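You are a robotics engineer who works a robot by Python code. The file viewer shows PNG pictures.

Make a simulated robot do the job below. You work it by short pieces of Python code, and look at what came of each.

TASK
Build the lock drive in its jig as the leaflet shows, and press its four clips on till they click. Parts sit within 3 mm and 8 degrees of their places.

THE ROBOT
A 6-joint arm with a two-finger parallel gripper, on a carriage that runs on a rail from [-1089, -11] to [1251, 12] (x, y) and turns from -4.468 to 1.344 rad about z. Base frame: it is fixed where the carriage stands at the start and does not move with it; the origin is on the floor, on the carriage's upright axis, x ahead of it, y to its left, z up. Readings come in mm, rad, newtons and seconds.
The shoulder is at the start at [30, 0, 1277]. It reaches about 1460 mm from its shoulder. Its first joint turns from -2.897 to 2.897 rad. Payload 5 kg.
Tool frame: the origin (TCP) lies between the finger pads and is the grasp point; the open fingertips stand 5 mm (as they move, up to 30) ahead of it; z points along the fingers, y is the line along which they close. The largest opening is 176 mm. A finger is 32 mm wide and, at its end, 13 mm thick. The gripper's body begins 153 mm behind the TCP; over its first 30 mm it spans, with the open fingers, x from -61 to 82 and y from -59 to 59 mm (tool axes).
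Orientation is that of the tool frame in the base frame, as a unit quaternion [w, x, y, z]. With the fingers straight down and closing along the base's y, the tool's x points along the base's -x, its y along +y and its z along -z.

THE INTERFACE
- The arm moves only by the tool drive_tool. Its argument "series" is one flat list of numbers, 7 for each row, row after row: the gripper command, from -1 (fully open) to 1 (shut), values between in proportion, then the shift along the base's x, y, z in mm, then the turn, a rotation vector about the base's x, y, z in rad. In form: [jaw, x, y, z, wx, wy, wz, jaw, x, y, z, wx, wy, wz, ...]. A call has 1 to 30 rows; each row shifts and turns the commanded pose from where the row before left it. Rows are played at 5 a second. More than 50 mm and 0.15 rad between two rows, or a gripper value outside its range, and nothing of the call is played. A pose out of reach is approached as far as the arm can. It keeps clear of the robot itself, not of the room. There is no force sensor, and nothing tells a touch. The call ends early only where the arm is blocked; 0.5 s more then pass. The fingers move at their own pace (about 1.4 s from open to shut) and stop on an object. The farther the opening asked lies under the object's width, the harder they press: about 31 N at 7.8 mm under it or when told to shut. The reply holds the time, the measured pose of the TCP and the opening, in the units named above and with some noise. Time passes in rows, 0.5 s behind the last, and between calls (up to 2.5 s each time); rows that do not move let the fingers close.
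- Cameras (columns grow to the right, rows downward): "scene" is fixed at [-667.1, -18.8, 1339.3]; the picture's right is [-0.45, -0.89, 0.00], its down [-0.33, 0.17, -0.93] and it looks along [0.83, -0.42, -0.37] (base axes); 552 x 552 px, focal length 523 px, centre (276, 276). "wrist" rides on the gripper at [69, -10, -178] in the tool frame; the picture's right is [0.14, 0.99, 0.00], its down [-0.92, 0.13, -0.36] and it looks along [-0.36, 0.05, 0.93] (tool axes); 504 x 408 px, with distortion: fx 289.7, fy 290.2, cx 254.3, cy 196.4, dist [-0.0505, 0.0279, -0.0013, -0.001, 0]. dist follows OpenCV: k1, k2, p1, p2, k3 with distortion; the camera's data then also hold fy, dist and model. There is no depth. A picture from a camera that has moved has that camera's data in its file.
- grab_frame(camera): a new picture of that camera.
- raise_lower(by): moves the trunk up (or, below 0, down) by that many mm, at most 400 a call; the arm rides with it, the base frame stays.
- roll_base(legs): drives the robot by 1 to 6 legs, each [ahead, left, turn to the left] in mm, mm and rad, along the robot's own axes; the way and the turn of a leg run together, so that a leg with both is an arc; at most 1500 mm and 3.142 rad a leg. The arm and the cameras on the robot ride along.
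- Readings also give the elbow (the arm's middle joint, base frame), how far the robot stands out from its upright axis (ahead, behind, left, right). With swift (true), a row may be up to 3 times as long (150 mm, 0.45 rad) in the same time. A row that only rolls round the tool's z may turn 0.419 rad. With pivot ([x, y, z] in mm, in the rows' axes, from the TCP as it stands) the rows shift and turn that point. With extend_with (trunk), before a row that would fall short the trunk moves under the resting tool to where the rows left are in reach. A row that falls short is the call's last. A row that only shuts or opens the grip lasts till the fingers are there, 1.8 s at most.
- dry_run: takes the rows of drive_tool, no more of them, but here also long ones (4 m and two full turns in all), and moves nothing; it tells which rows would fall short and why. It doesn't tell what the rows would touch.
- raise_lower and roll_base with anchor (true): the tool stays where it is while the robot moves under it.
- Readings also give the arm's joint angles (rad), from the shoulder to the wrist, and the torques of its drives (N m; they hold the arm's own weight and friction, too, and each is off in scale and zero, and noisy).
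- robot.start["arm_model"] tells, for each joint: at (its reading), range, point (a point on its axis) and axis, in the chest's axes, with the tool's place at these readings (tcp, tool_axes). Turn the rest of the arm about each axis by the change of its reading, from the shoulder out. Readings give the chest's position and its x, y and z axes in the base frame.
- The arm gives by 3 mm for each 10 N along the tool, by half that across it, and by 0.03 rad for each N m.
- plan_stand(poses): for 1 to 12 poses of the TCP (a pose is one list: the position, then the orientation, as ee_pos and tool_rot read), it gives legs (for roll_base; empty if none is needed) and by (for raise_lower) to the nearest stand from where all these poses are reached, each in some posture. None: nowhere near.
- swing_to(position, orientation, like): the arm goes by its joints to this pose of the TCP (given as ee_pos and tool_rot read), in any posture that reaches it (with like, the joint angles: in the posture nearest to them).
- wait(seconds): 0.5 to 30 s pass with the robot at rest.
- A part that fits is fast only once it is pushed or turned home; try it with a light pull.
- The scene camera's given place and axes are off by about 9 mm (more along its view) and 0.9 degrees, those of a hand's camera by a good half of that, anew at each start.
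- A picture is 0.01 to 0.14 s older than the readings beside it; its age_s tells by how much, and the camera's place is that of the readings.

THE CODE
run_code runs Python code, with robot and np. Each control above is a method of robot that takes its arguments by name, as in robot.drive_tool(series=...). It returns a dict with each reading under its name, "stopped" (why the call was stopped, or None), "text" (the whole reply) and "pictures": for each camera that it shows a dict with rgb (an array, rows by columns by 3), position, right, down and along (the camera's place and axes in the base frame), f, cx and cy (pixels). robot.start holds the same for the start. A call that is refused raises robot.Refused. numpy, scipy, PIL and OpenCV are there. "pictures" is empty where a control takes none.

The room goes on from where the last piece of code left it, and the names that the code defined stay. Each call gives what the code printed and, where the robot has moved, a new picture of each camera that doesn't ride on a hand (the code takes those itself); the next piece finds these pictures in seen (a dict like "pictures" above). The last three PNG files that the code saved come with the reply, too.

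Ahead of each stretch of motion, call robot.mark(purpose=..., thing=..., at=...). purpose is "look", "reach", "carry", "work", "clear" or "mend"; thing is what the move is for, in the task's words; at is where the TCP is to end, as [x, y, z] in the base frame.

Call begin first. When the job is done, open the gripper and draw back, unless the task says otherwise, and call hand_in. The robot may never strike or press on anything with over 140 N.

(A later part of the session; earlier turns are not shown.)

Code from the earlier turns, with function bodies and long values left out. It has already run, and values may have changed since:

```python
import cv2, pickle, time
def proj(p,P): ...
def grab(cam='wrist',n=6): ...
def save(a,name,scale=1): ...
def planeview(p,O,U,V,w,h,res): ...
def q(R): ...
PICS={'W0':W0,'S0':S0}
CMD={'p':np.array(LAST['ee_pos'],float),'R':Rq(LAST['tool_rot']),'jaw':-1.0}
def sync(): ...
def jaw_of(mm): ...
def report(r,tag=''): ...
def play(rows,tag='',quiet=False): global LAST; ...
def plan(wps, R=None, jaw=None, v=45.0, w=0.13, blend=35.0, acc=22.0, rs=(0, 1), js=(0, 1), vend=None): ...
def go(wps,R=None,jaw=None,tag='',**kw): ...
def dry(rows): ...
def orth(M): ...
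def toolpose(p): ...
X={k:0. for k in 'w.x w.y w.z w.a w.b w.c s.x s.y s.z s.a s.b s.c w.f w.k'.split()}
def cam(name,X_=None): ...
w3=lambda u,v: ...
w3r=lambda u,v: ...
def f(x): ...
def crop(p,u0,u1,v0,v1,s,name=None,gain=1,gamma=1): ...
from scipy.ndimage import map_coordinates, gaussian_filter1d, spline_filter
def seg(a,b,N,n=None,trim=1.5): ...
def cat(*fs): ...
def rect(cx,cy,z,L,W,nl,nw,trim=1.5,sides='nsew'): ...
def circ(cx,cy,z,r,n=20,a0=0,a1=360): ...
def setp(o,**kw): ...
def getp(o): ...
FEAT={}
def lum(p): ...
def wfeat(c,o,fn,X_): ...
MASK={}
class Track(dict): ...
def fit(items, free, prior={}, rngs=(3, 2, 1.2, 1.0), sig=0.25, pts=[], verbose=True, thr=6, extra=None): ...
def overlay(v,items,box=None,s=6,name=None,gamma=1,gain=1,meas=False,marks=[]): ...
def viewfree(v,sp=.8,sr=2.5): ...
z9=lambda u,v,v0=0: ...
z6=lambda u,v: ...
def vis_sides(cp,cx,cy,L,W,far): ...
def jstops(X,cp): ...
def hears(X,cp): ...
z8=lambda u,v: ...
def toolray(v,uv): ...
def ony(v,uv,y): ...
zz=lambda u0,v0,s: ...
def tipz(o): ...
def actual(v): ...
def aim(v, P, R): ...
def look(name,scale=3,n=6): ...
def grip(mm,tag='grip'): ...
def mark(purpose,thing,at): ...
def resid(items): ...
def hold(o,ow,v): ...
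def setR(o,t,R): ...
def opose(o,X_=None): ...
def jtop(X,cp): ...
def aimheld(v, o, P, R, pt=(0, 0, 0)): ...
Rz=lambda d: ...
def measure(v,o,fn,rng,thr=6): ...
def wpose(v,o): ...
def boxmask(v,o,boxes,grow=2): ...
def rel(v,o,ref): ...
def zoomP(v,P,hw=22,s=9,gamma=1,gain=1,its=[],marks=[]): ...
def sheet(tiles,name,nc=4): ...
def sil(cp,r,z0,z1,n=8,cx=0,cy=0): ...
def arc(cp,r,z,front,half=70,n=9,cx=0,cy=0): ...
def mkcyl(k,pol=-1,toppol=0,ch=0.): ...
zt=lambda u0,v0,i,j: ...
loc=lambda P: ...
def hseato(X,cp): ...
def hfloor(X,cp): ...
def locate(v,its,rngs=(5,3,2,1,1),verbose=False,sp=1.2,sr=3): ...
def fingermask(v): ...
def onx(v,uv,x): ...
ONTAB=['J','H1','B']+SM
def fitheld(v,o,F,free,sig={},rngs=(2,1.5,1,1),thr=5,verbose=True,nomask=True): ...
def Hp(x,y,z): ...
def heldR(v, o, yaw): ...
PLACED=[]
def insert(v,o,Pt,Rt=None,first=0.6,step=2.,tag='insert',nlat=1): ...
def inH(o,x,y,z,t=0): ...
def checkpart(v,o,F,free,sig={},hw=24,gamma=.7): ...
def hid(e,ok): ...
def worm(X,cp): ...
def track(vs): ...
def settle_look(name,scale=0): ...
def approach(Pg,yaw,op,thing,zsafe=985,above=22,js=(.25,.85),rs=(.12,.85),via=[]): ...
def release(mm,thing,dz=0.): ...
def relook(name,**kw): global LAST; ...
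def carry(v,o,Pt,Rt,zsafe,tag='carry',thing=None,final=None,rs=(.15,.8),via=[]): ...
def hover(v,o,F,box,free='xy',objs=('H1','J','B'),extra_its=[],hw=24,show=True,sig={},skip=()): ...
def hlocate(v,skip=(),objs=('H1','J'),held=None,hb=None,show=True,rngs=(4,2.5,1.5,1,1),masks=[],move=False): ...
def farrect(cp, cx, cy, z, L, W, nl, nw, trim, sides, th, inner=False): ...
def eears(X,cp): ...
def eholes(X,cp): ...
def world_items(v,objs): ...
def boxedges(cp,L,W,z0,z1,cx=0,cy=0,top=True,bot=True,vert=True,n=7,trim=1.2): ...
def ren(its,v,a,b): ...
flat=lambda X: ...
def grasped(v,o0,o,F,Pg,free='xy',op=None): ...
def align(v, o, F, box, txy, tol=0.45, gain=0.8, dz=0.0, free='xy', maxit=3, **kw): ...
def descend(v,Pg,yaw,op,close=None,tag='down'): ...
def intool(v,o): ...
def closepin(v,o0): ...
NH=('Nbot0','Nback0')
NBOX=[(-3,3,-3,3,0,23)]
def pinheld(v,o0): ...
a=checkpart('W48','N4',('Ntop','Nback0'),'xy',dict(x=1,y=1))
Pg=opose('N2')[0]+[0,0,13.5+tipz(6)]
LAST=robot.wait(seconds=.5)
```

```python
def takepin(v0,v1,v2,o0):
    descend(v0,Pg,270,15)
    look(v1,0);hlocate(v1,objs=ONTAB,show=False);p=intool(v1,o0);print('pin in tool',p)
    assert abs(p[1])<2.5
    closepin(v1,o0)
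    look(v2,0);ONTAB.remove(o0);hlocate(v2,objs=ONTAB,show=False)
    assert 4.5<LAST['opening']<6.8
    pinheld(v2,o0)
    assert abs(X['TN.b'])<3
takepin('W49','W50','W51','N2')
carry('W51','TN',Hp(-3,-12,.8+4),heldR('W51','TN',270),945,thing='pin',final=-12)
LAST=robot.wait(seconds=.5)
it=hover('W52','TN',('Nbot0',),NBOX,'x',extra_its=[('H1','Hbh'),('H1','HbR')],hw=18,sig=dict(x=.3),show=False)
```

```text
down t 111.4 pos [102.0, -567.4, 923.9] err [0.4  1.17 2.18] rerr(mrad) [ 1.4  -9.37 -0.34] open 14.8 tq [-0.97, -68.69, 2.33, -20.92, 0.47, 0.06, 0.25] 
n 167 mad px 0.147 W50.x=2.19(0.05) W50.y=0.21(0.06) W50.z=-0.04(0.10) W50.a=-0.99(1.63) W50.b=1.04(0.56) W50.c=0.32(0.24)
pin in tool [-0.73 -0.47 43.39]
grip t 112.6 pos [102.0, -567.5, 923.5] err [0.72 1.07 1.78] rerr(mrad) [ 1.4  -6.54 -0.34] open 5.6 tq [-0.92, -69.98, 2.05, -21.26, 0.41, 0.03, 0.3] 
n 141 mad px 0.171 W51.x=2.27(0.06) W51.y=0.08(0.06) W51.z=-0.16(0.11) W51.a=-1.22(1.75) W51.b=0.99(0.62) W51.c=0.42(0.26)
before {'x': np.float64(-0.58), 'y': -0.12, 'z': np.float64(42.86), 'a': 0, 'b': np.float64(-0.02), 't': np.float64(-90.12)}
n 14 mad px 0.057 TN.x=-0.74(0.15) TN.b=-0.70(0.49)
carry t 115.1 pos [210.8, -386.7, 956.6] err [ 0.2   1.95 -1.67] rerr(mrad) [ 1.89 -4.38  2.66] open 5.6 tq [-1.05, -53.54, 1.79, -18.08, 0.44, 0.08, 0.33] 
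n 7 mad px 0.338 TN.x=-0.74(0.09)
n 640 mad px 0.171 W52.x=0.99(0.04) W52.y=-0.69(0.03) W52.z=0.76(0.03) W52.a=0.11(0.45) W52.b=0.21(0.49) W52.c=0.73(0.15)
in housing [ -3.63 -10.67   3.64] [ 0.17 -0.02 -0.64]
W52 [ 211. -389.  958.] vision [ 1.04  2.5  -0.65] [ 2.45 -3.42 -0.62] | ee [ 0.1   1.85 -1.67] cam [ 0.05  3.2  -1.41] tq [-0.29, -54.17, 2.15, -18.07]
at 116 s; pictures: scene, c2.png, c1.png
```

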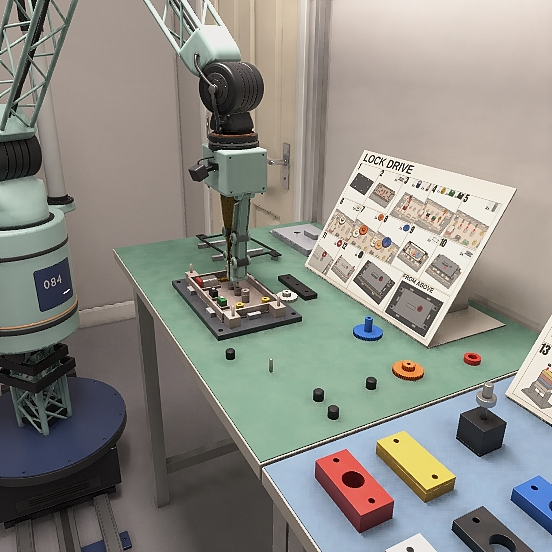

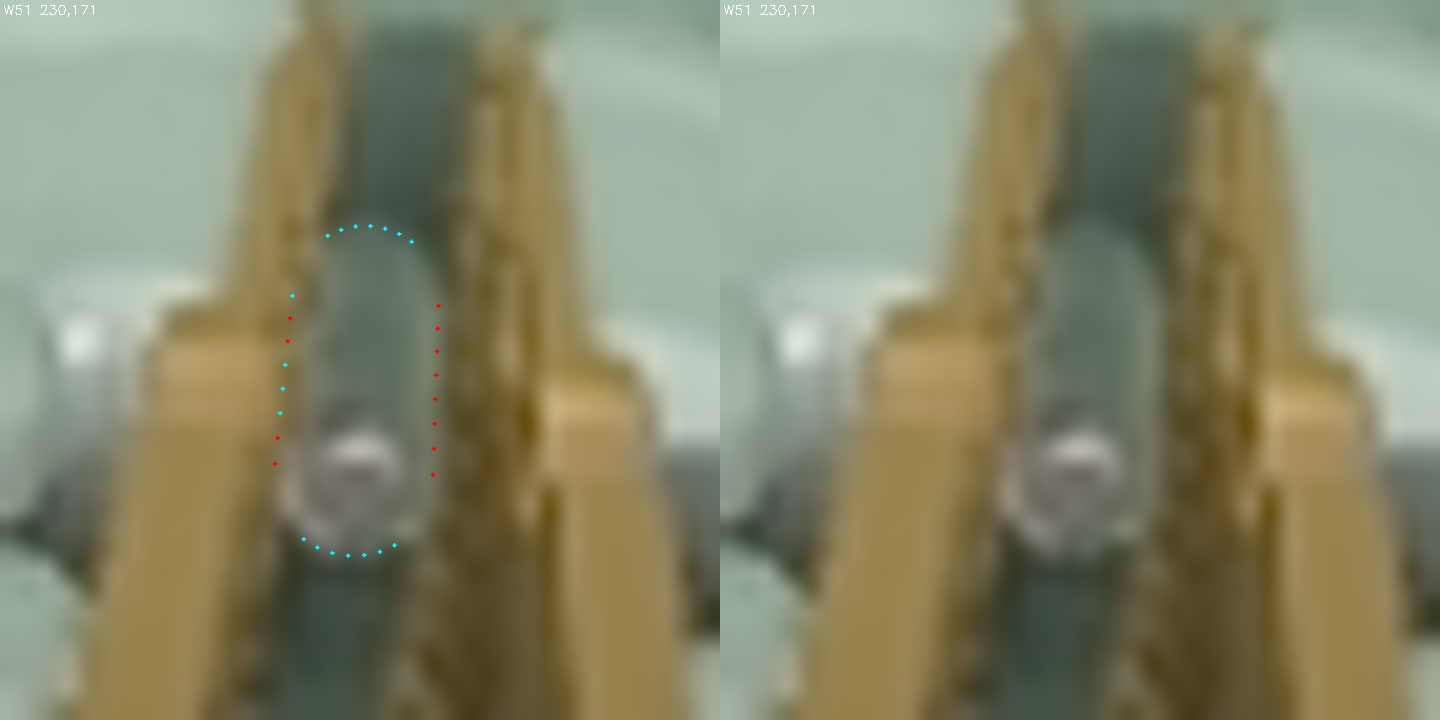

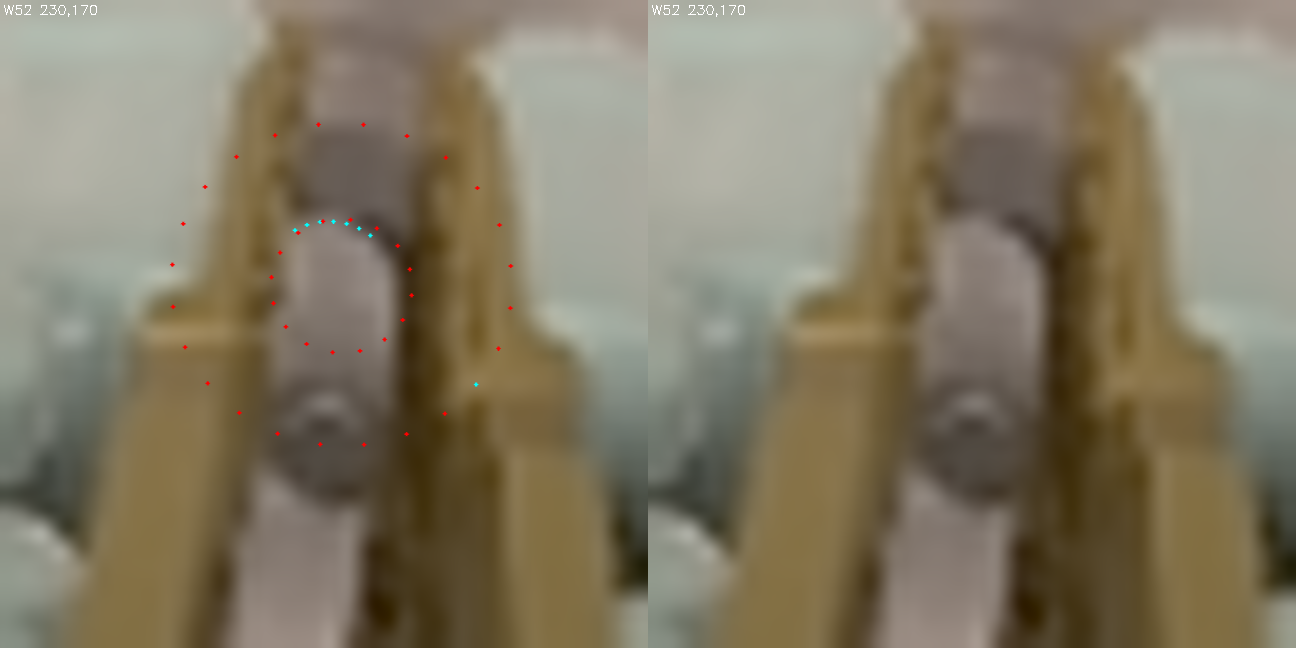

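```python
kwN=dict(extra_its=[('H1','Hbh'),('H1','HbR')],hw=18,sig=dict(x=.05))
v=align('W52','TN',('Nbot0',),NBOX,(-3,-12),tol=.6,gain=.7,dz=-1,free='x',**kwN)
assert np.linalg.norm(rel(v,'TN','H1')[0][:2]-[-3,-12])<.65
insert(v,'TN',Hp(-3,-12,-7.8),first=.8,step=1.8)
it=hover('W56','TN',('Nback0',),NBOX,'x',show=False,**kwN)
```

```text
align t 116.2 pos [211.5, -386.7, 955.6] err [ 0.45  2.88 -1.67] rerr(mrad) [ 0.47 -2.97  2.66] open 5.6 tq [-0.35, -53.6, 2.03, -18.14, 0.46, 0.07, 0.28] 
n 7 mad px 0.252 TN.x=-0.74(0.04)
n 635 mad px 0.161 W53.x=-0.29(0.04) W53.y=-0.14(0.03) W53.z=0.76(0.03) W53.a=0.72(0.45) W53.b=1.56(0.49) W53.c=-0.02(0.14)
in housing [ -2.72 -11.19   3.69] [ 0.18  0.   -0.63]
W53 [ 211. -390.  957.] vision [1.52 2.92 0.39] [ 2.59 -2.92 -0.49] | ee [ 0.45  2.88 -1.67] cam [ 1.81  3.05 -0.37] tq [-0.35, -53.6, 2.03, -18.14]
align t 116.9 pos [211.1, -388.5, 956.7] err [ 0.32  1.9  -0.57] rerr(mrad) [ 1.88 -1.55  2.65] open 5.6 tq [-0.48, -53.74, 1.7, -18.27, 0.55, -0.12, 0.22] 
n 7 mad px 0.230 TN.x=-0.71(0.04)
n 651 mad px 0.166 W54.x=1.52(0.04) W54.y=-1.24(0.02) W54.z=-0.67(0.03) W54.a=-2.02(0.43) W54.b=1.15(0.48) W54.c=-0.29(0.14)
in housing [ -2.26 -12.49   3.54] [ 0.2  -0.05 -0.62]
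W54 [ 211. -390.  957.] vision [2.23 2.38 0.25] [ 2.96 -3.83 -0.22] | ee [ 0.32  1.9  -0.57] cam [0.71 3.63 0.92] tq [-0.48, -53.74, 1.7, -18.27]
align t 117.6 pos [210.4, -388.1, 957.7] err [0.36 1.82 0.43] rerr(mrad) [-0.95 -4.4  -0.16] open 5.6 tq [-0.89, -53.95, 2.02, -18.11, 0.34, -0.03, 0.36] 
n 7 mad px 0.177 TN.x=-0.69(0.04)
n 632 mad px 0.165 W55.x=-0.83(0.04) W55.y=-0.04(0.03) W55.z=-0.19(0.03) W55.a=1.53(0.45) W55.b=1.31(0.48) W55.c=0.22(0.14)
in housing [ -3.12 -11.93   3.46] [ 0.14 -0.08 -0.64]
W55 [ 210. -390.  957.] vision [2.08 2.47 0.16] [ 1.91 -4.41 -0.72] | ee [0.36 1.82 0.43] cam [2.91 2.52 0.35] tq [-0.89, -53.95, 2.02, -18.11]
shift [  0.13  -0.06 -11.26] turn [0. 0. 0.]
insert t 119.5 pos [211.7, -389.3, 944.8] err [ 1.54  0.68 -1.22] rerr(mrad) [ 0.47 -2.97  2.66] open 5.6 tq [-0.29, -54.59, 1.83, -18.02, 0.29, 0.46, 0.38] 
n 7 mad px 1.003 TN.x=-0.67(0.05)
n 646 mad px 0.201 W56.x=-0.40(0.04) W56.y=-0.68(0.02) W56.z=-0.43(0.03) W56.a=1.43(0.42) W56.b=1.30(0.47) W56.c=-0.42(0.14)
in housing [ -2.81 -11.8   -6.99] [ 0.12  0.05 -0.62]
W56 [ 210. -390.  946.] vision [2.36 2.67 0.97] [ 1.56 -2.15 -0.34] | ee [ 1.54  0.68 -1.22] cam [2.76 3.35 1.4 ] tq [-0.29, -54.59, 1.83, -18.02]
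at 119 s; pictures: scene, c1.png
```

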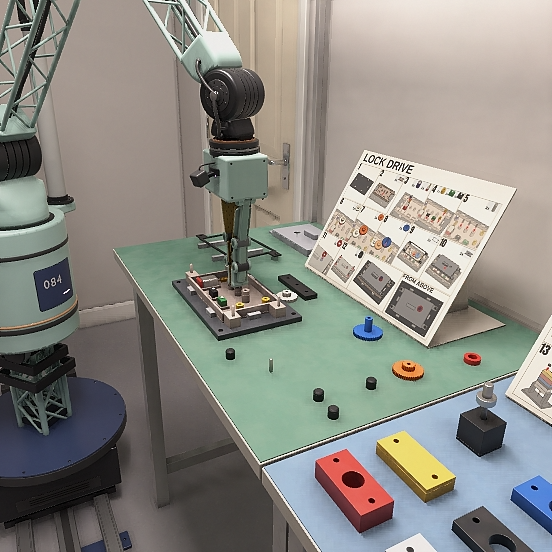

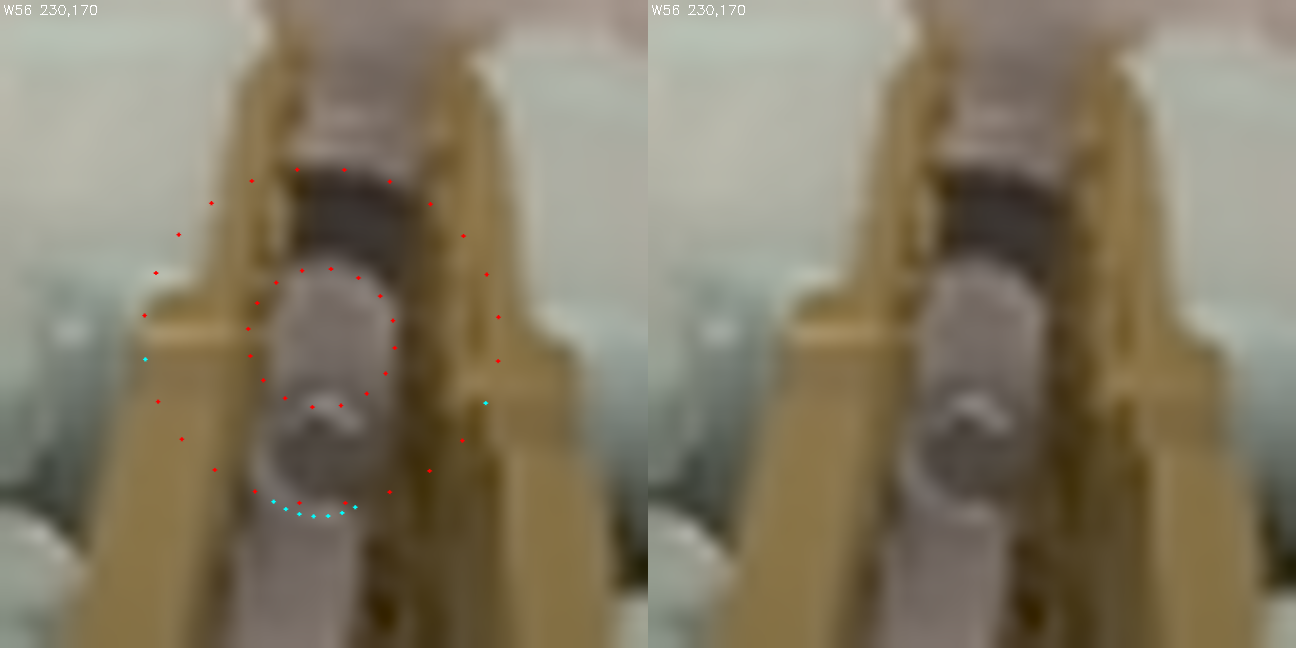

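```python
release(15,'pin',dz=-.6)
inH('N5',-3,-12,-7.7);PLACED.append(('N5',NBOX))
BIAS=np.array([2.,2.,.5]);RBIAS=np.array([1,-3.5,-2.5])
Pg=opose('N3')[0]+[0,0,13.5+tipz(6)]
approach(Pg,270,18,'pin',zsafe=985,above=21)
LAST=robot.wait(seconds=.5)
look('W57',0);it=hlocate('W57',objs=ONTAB,move=True);print(actual('W57')[0]-Pg);track(['W57'])
takepin('W57','W58','W59','N3')
carry('W59','TN',Hp(-39,-12,9.4+4),heldR('W59','TN',270),945,thing='pin',final=-12)
LAST=robot.wait(seconds=.5)
it=hover('W60','TN',('Nbot0',),NBOX,'x',extra_its=[('H1','Hbh'),('H1','HbR')],hw=18,sig=dict(x=.3),show=False)
```

```text
release t 120.3 pos [211.3, -386.4, 944.2] err [ 1.14  3.58 -1.22] rerr(mrad) [ 1.89 -4.38  2.66] open 14.8 tq [-1.44, -53.99, 2.0, -17.65, 0.32, 0.04, 0.28] 
above pin t 123.0 pos [-47.1, -335.6, 941.9] err [ 1.34  0.69 -0.06] rerr(mrad) [ 1.41 -4.24 -2.83] open 18.1 tq [-1.14, -71.59, 2.11, -21.42, 0.32, -0.07, 0.32] 
n 483 mad px 0.142 W57.x=0.73(0.05) W57.y=-0.38(0.04) W57.z=-0.43(0.06) W57.a=-0.37(0.43) W57.b=-0.47(0.33) W57.c=-0.13(0.18) H1.x=214.63(0.05) H1.y=-376.66(0.07) H1.t=0.61(0.03)
[-0.35 -0.84 21.95]
W57 [ -48. -336.  942.] vision [1.65 1.16 1.45] [ 4.12 -4.88 -3.52] | ee [ 1.34  0.59 -0.06] cam [0.91 1.55 1.88] tq [-0.51, -71.09, 2.0, -21.66]
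down t 125.5 pos [-48.8, -334.6, 924.8] err [-0.54  1.27  3.04] rerr(mrad) [-3.6  -2.45 -4.58] open 15.0 tq [-0.68, -71.18, 1.77, -21.98, 0.39, 0.06, 0.31] 
n 351 mad px 0.147 W58.x=0.92(0.05) W58.y=-0.93(0.03) W58.z=0.88(0.04) W58.a=0.27(0.55) W58.b=-0.09(0.43) W58.c=-0.24(0.24)
pin in tool [-0.14  0.48 44.57]
grip t 127.2 pos [-48.9, -334.7, 924.6] err [-1.18  1.17  2.84] rerr(mrad) [-3.6  -2.45 -4.58] open 6.0 tq [-0.71, -69.0, 2.06, -21.13, 0.42, -0.04, 0.21] 
n 349 mad px 0.137 W59.x=1.01(0.05) W59.y=-0.95(0.03) W59.z=0.92(0.04) W59.a=-0.17(0.50) W59.b=0.34(0.37) W59.c=-0.54(0.24)
before {'x': np.float64(-0.08), 'y': -0.12, 'z': np.float64(44.41), 'a': 0, 'b': np.float64(-0.27), 't': np.float64(-89.78)}
n 13 mad px 0.141 TN.x=-0.17(0.15) TN.b=-1.46(0.52)
carry t 129.9 pos [173.4, -390.0, 968.2] err [-0.48 -0.22 -0.22] rerr(mrad) [-0.3  -4.88  0.35] open 6.0 tq [-1.07, -55.67, 1.88, -18.84, 0.42, 0.05, 0.25] 
n 7 mad px 0.098 TN.x=-0.17(0.09)
n 656 mad px 0.170 W60.x=0.75(0.05) W60.y=-0.57(0.03) W60.z=-0.27(0.05) W60.a=-0.99(0.47) W60.b=0.45(0.53) W60.c=-2.30(0.15)
in housing [-39.5  -13.08  13.39] [-0.02  0.05 -0.35]
W60 [ 174. -390.  968.] vision [1.55 0.93 0.48] [ 0.58 -2.62 -1.6 ] | ee [-0.48 -0.22 -0.02] cam [0.8  1.5  0.75] tq [-0.89, -55.59, 1.86, -18.79]
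at 130 s; pictures: scene, o1.png, c2.png, c1.png
```

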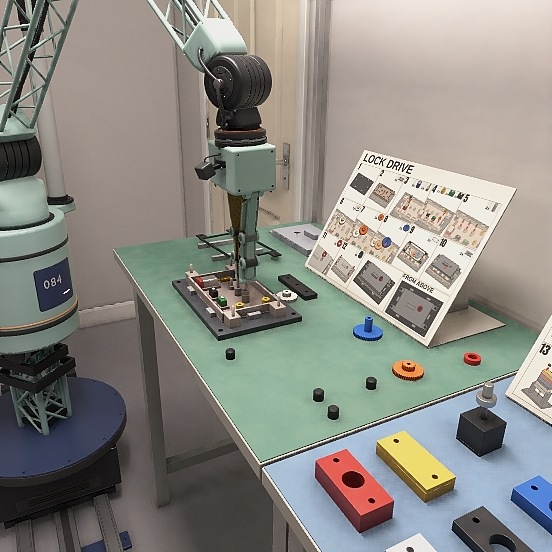

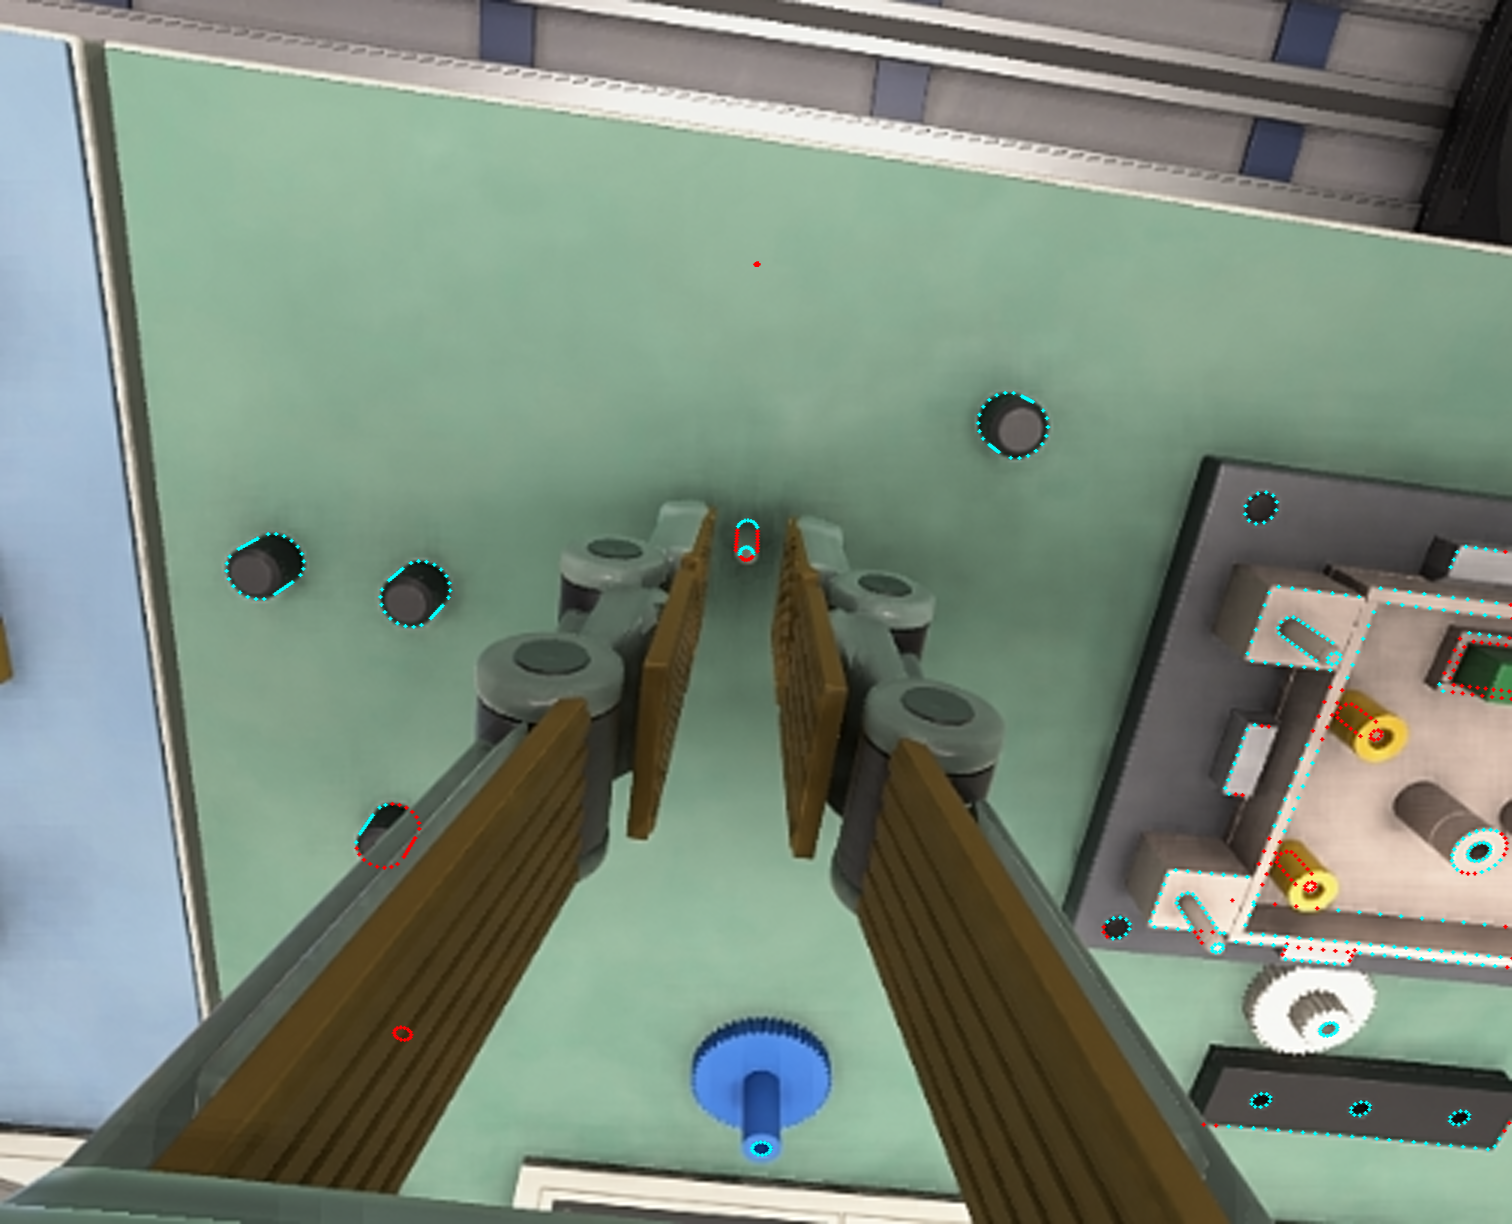

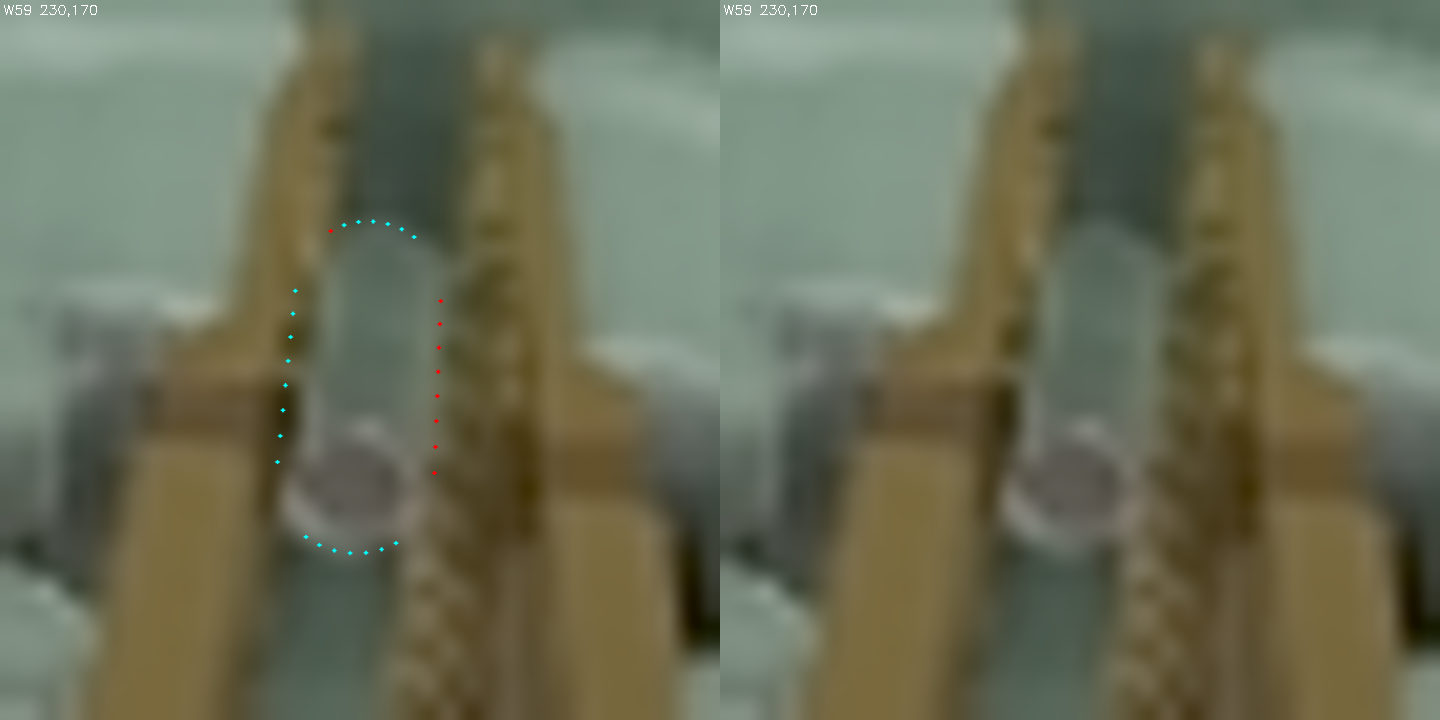

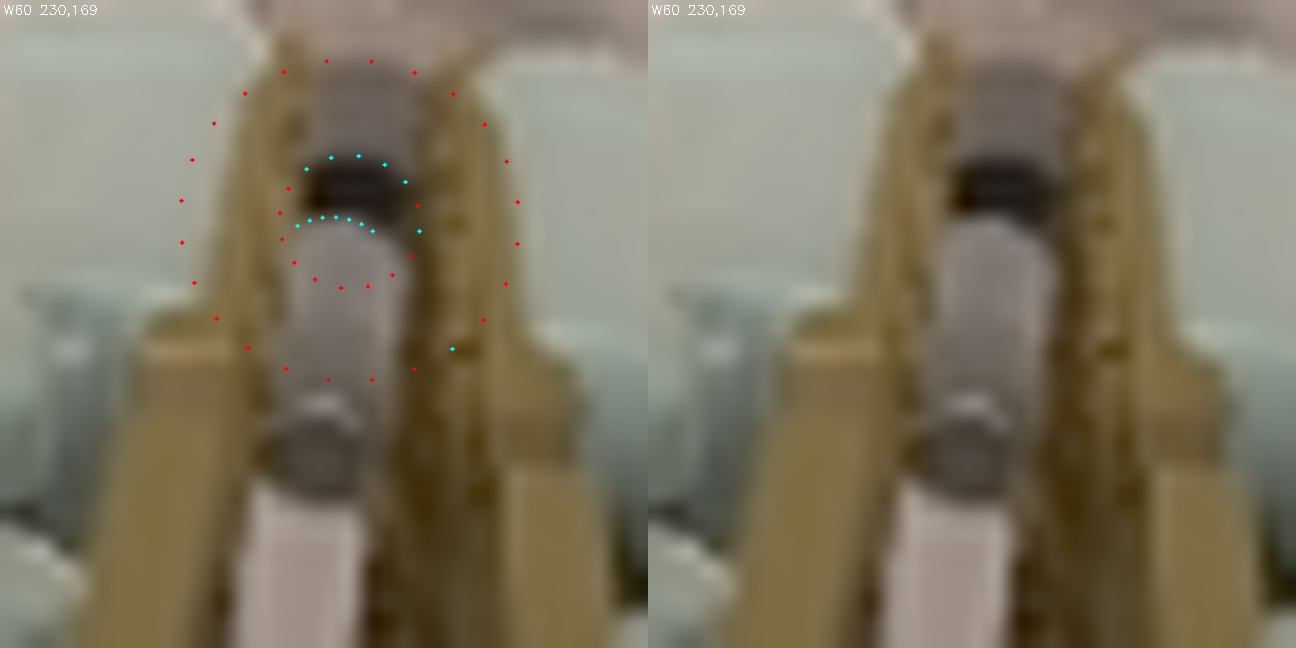

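```python
v=align('W60','TN',('Nbot0',),NBOX,(-38.95,-12.03),tol=.8,gain=.7,dz=-2,free='x',maxit=2,**kwN)
assert np.linalg.norm(rel(v,'TN','H1')[0][:2]-[-39,-12])<.85
insert(v,'TN',Hp(-38.95,-12.03,.6),first=.6,step=1.8)
it=hover('W63','TN',('Nback0',),NBOX,'x',show=False,**kwN)
```

```text
align t 131.0 pos [175.2, -388.3, 966.4] err [ 0.94  0.73 -0.02] rerr(mrad) [-1.72 -3.47  0.33] open 6.0 tq [-1.09, -56.5, 1.91, -18.71, 0.42, -0.02, 0.27] 
n 7 mad px 0.096 TN.x=-0.20(0.04)
n 639 mad px 0.170 W61.x=0.45(0.05) W61.y=0.04(0.03) W61.z=-0.59(0.05) W61.a=0.06(0.46) W61.b=1.21(0.54) W61.c=-1.84(0.15)
in housing [-39.1  -11.37  11.67] [-0.04  0.03 -0.35]
W61 [ 174. -389.  966.] vision [1.54 1.95 0.77] [ 0.27 -2.98 -1.6 ] | ee [ 0.94  0.73 -0.02] cam [1.09 1.91 1.36] tq [-1.09, -56.5, 1.91, -18.71]
shift [  0.16  -0.66 -11.07] turn [0. 0. 0.]
insert t 132.7 pos [175.5, -388.4, 955.9] err [1.09 1.3  0.55] rerr(mrad) [-3.13 -4.88  0.36] open 6.0 tq [-0.07, -53.92, 1.69, -16.79, 0.1, 0.69, 0.35] 
n 7 mad px 0.756 TN.x=-0.14(0.05)
n 630 mad px 0.191 W63.x=0.27(0.04) W63.y=-0.32(0.03) W63.z=0.79(0.05) W63.a=1.96(0.47) W63.b=-1.25(0.54) W63.c=-1.48(0.16)
in housing [-38.78 -11.59   1.67] [-0.04 -0.03 -0.33]
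W63 [ 174. -390.  955.] vision [1.65 2.33 1.84] [ 0.36 -4.1  -1.39] | ee [1.09 1.3  0.55] cam [1.38 2.65 1.05] tq [-0.07, -53.92, 1.69, -16.79]
at 133 s; pictures: scene, c1.png
```

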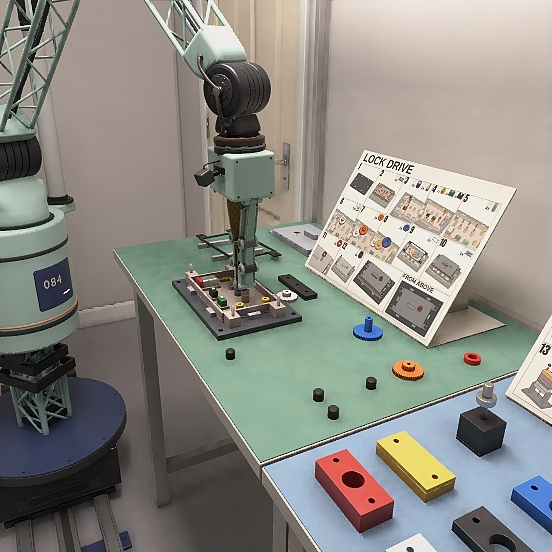

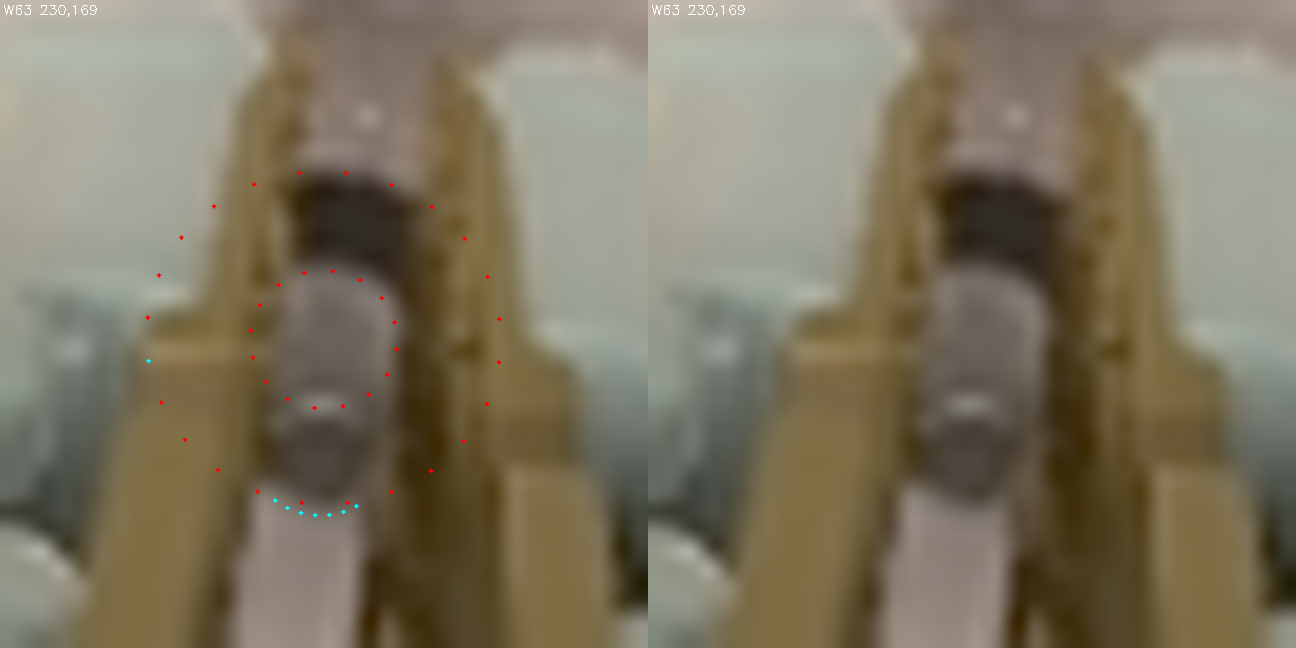

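```python
release(15,'pin')
inH('N6',-39,-12,.9);PLACED.append(('N6',NBOX))
def rectified(v,o,z,half=30,res=9,marks=()):
    t,R=wpose(v,o);c=cam(v)
    a=np.clip(planeview(c,t+R@[-half,half,z],R[:,0],-R[:,1],2*half,2*half,res),0,255).astype(np.uint8).copy()
    for r in marks: cv2.circle(a,(half*res,half*res),int(r*res),(255,0,255),1,cv2.LINE_AA)
    cv2.putText(a,'%s %s z=%g'%(v,o,z),(3,14),0,.5,(255,255,0),1);return a
sheet([rectified('W49','GW',7),rectified('W49','GW',15.5),rectified('W25','GW',7),rectified('W49','GB',7),rectified('W15','GB',7),rectified('W10','GO',7)],'c1.png',3)
sheet([zoomP('W32',opose('GW')[0]+[0,0,8],27,10),zoomP('W10',opose('GO')[0]+[0,0,8],27,10),zoomP('W30',opose('GB')[0]+[0,0,14],27,10),zoomP('S0',opose('GW')[0]+[0,0,8],18,15),zoomP('S0',opose('GO')[0]+[0,0,8],18,15),zoomP('S0',opose('GB')[0]+[0,0,14],18,15)],'c2.png',3)
```

```text
release t 133.5 pos [176.9, -388.0, 954.9] err [ 2.49  1.7  -0.45] rerr(mrad) [-5.96 -2.06  0.32] open 15.0 tq [-0.98, -55.88, 1.61, -18.34, 0.55, -0.02, 0.26]
at 134 s; pictures: scene, c1.png, c2.png
```

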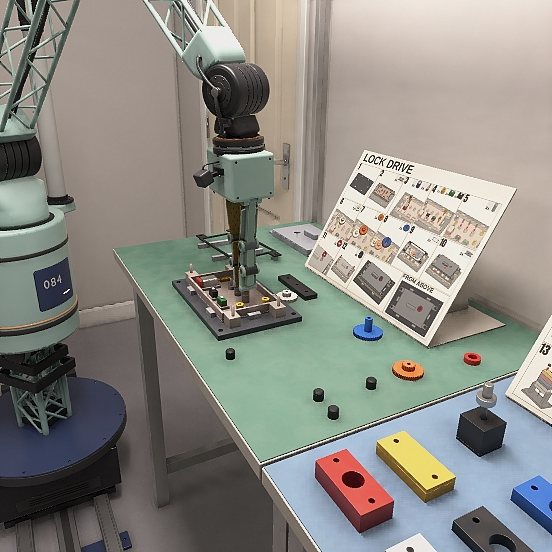

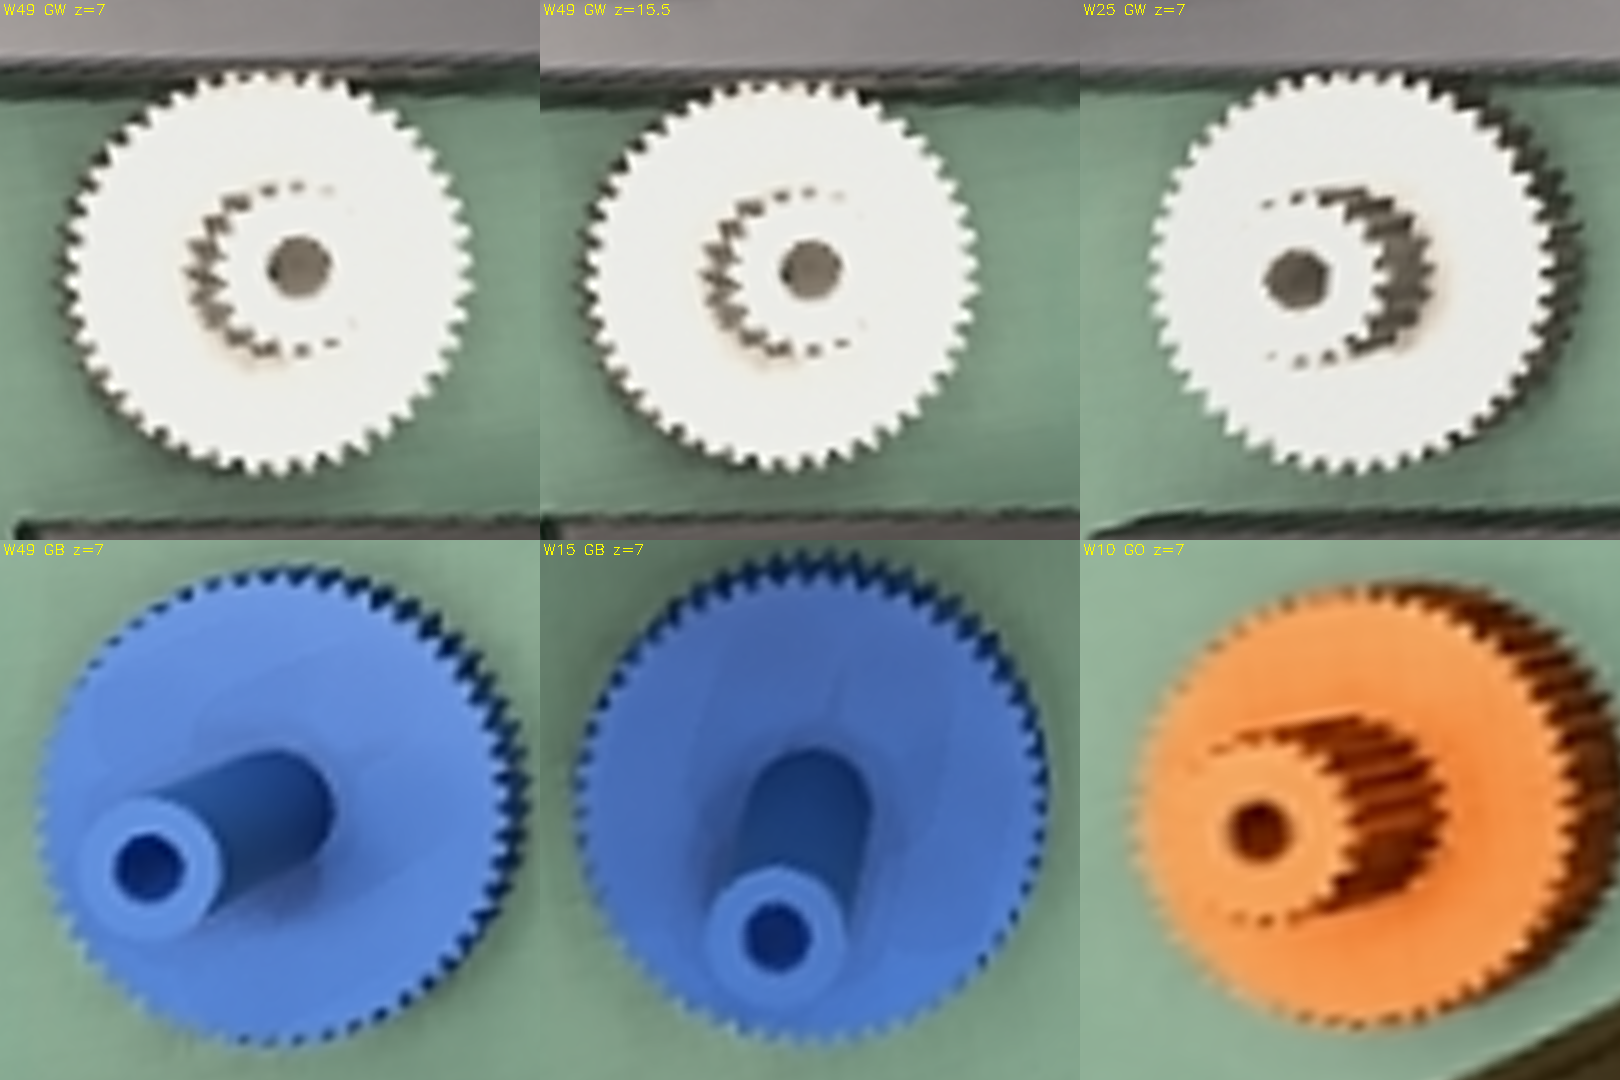

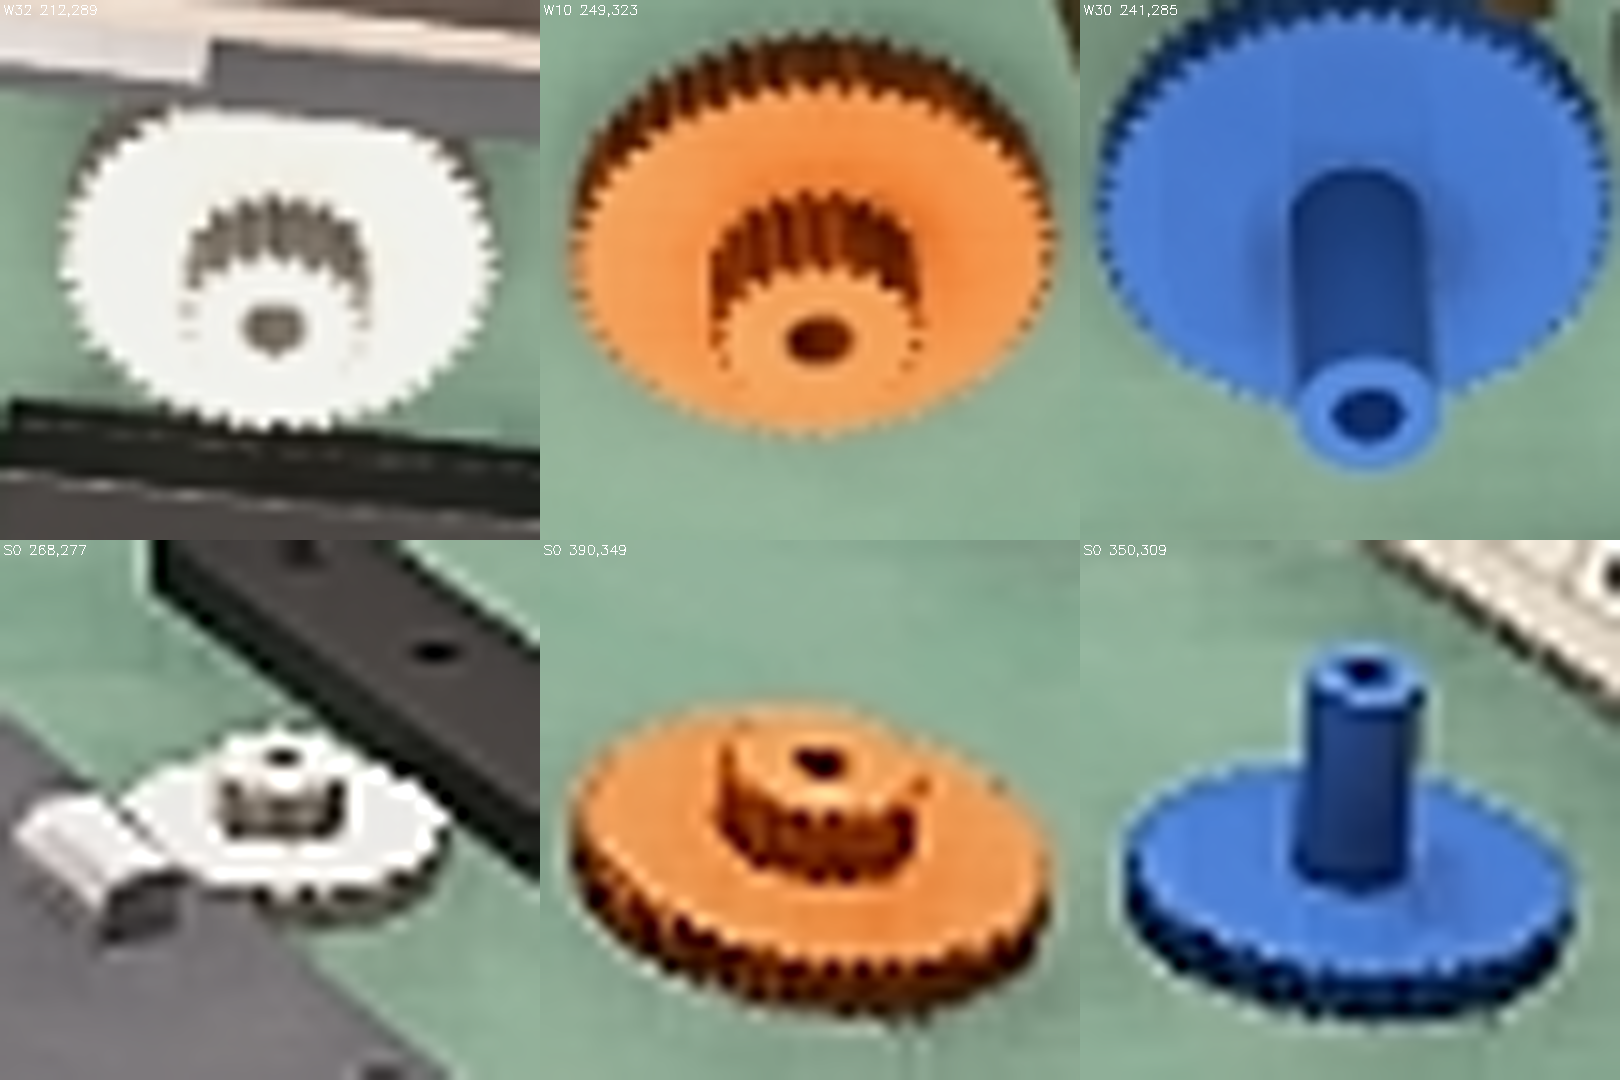

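```python
def ringsig(v,o,z,r,rref,n=1440):
    t,R=wpose(v,o);c=cam(v);a=np.arange(n)*2*np.pi/n
    def samp(rr):
        uv=proj(c,t+np.c_[rr*np.cos(a),rr*np.sin(a),z+0*a]@R.T)
        return np.stack([map_coordinates(PICS[v]['img'][...,k],[uv[:,1],uv[:,0]],order=3,mode='nearest') for k in range(3)],1),uv
    s,uv=samp(r);ref,_=samp(rref);ref=gaussian_filter1d(ref,25,axis=0,mode='wrap')
    return a,np.linalg.norm(s-ref,axis=1),uv
def teeth(v,o,z,r,rref,N=None,rng=None,sector=None,usemask=True):
    a,s,uv=ringsig(v,o,z,r,rref);w=np.ones_like(a)
    if usemask: w*=~MASK[v][np.clip(uv[:,1].round().astype(int),0,407),np.clip(uv[:,0].round().astype(int),0,503)]
    if sector is not None: w*=np.abs((a-np.radians(sector[0])+np.pi)%(2*np.pi)-np.pi)<np.radians(sector[1])
    w=gaussian_filter1d(w,8,mode='wrap');s=(s-gaussian_filter1d(s,1440/(N or np.mean(rng))*.7,mode='wrap'))*w
    F=lambda k:np.sum(-s*np.exp(-1j*k*a))/max(w.sum(),1)*2
    if N is None: return {k:round(abs(F(k)),1) for k in range(*rng)}
    f=F(N);return (np.degrees(-np.angle(f))/N)%(360/N),abs(f)     # angle of a tooth's middle in the thing's frame
print(teeth('W49','GW',6.3,22,19,rng=(41,48)),teeth('W49','GW',15.5,9.2,6,rng=(15,22)))
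print(teeth('W10','GO',6.3,24,21,rng=(45,52)),teeth('W10','GO',15.5,10,6.5,rng=(17,23)))
print(teeth('W49','GB',6.3,26,23,rng=(49,57)))
for r in(20.5,21,21.5,22,22.5,23,23.5): print('W',r,[np.round(teeth(v,'GW',6.3,r,18,44),2) for v in('W49','W43','W25')])
for r in(8,8.5,9,9.5,10,10.5): print('Wp',r,[np.round(teeth(v,'GW',15.5,r,5.5,18),2) for v in('W49','W43','W25','W32')])
for r in(22.5,23,23.5,24,24.5,25,25.5): print('O',r,[np.round(teeth(v,'GO',6.3,r,20,48),2) for v in('W9','W10')])
for r in(24.5,25,25.5,26,26.5,27): print('B',r,[np.round(teeth(v,'GB',6.3,r,22,52),2) for v in('W49','W43','W15')])
```

```text
{41: np.float64(6.7), 42: np.float64(8.8), 43: np.float64(28.9), 44: np.float64(122.5), 45: np.float64(6.4), 46: np.float64(5.8), 47: np.float64(5.5)} {15: np.float64(12.9), 16: np.float64(11.5), 17: np.float64(32.4), 18: np.float64(47.4), 19: np.float64(20.2), 20: np.float64(7.7), 21: np.float64(6.9)}
{45: np.float64(13.8), 46: np.float64(23.9), 47: np.float64(30.7), 48: np.float64(29.9), 49: np.float64(22.1), 50: np.float64(13.4), 51: np.float64(8.7)} {17: np.float64(11.7), 18: np.float64(23.6), 19: np.float64(29.9), 20: np.float64(27.9), 21: np.float64(20.5), 22: np.float64(16.8)}
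{49: np.float64(9.0), 50: np.float64(6.9), 51: np.float64(39.0), 52: np.float64(40.2), 53: np.float64(7.5), 54: np.float64(5.9), 55: np.float64(3.1), 56: np.float64(0.8)}
W 20.5 [array([3.3 , 3.35]), array([4.28, 0.54]), array([3.39, 5.77])]
W 21 [array([ 3.25, 30.92]), array([ 3.22, 27.69]), array([ 3.33, 33.4 ])]
W 21.5 [array([ 3.24, 89.77]), array([ 3.27, 81.15]), array([ 3.29, 76.46])]
W 22 [array([  3.22, 122.47]), array([  3.29, 106.36]), array([ 3.26, 93.24])]
W 22.5 [array([ 3.22, 81.3 ]), array([ 3.24, 74.16]), array([ 3.26, 59.4 ])]
W 23 [array([ 3.23, 22.5 ]), array([ 3.17, 28.86]), array([ 3.3 , 14.49])]
W 23.5 [array([7.29, 1.65]), array([3.23, 4.05]), array([7.1 , 2.65])]
Wp 8 [array([ 1.84, 16.21]), array([ 1.06, 21.55]), array([ 1.14, 26.96]), array([ 1.36, 12.72])]
Wp 8.5 [array([ 1.62, 47.89]), array([ 1.26, 50.4 ]), array([ 1.27, 62.68]), array([ 2.05, 21.05])]
Wp 9 [array([ 1.41, 56.02]), array([ 1.45, 63.87]), array([ 1.  , 63.59]), array([ 2.57, 25.31])]
Wp 9.5 [array([ 0.97, 29.79]), array([ 1.51, 41.93]), array([ 0.72, 32.92]), array([ 2.92, 22.33])]
Wp 10 [array([0.44, 9.99]), array([ 0.8 , 10.33]), array([0.73, 8.78]), array([ 3.1 , 13.41])]
Wp 10.5 [array([1.2 , 8.66]), array([13.21,  2.99]), array([1.55, 0.96]), array([3.01, 4.32])]
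O 22.5 [array([6.35, 1.13]), array([5.06, 0.93])]
O 23 [array([ 6.16, 12.37]), array([ 6.43, 14.21])]
O 23.5 [array([ 6.05, 22.87]), array([ 6.41, 28.51])]
O 24 [array([ 5.96, 25.62]), array([ 6.32, 29.61])]
O 24.5 [array([ 5.87, 20.6 ]), array([ 6.19, 22.19])]
O 25 [array([ 5.83, 11.85]), array([ 5.99, 12.76])]
O 25.5 [array([6.06, 4.81]), array([5.74, 5.62])]
B 24.5 [array([4.47, 1.67]), array([3.83, 1.07]), array([4.28, 1.66])]
B 25 [array([ 4.23, 15.47]), array([ 4.14, 13.16]), array([ 4.12, 13.31])]
B 25.5 [array([ 4.22, 36.94]), array([ 4.19, 26.58]), array([ 4.09, 26.04])]
B 26 [array([ 4.15, 39.7 ]), array([ 4.18, 26.87]), array([ 4.16, 25.15])]
B 26.5 [array([ 4.05, 22.79]), array([ 4.13, 15.56]), array([ 4.3 , 13.45])]
B 27 [array([3.99, 8.97]), array([4.16, 4.99]), array([4.24, 4.97])]
at 134 s; pictures: none, as the robot has not moved
```

```python
Pg=opose('GW')[0]+[0,0,9.3+tipz(19.5)]
approach(Pg,270,31,'white gear',zsafe=985,above=20)
LAST=robot.wait(seconds=.5)
look('W64',0);it=hlocate('W64',objs=ONTAB,move=True);print(actual('W64')[0]-Pg);track(['W64'])
PICS['S3']=grab('scene',10)
sheet([zoomP('W64',opose(o)[0]+[0,0,18],18,12,its=[('W64',o,f) for f in('Ntop','Nsil')]) for o in('N4','N5','N6')]+[zoomP('W64',opose(o)[0]+[0,0,18],18,12) for o in('N4','N5','N6')],'c1.png',3)
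```

```text
above white gear t 135.4 pos [183.7, -483.3, 937.9] err [2.22 3.33 0.14] rerr(mrad) [-0.   -5.66  0.  ] open 30.5 tq [-0.84, -60.15, 1.62, -18.97, 0.43, 0.0, 0.26] 
n 542 mad px 0.155 W64.x=0.89(0.04) W64.y=-0.81(0.04) W64.z=-0.30(0.06) W64.a=0.48(0.45) W64.b=0.72(0.42) W64.c=1.46(0.20) H1.x=215.17(0.04) H1.y=-376.65(0.03) H1.t=0.68(0.01)
[ 1.    2.52 21.52]
W64 [ 181. -487.  938.] vision [3.   4.52 2.02] [-1.15 -5.38 -0.16] | ee [2.22 3.43 0.04] cam [2.11 5.32 2.32] tq [-0.6, -60.8, 1.89, -19.18]
at 136 s; pictures: scene, o1.png, c1.png
```

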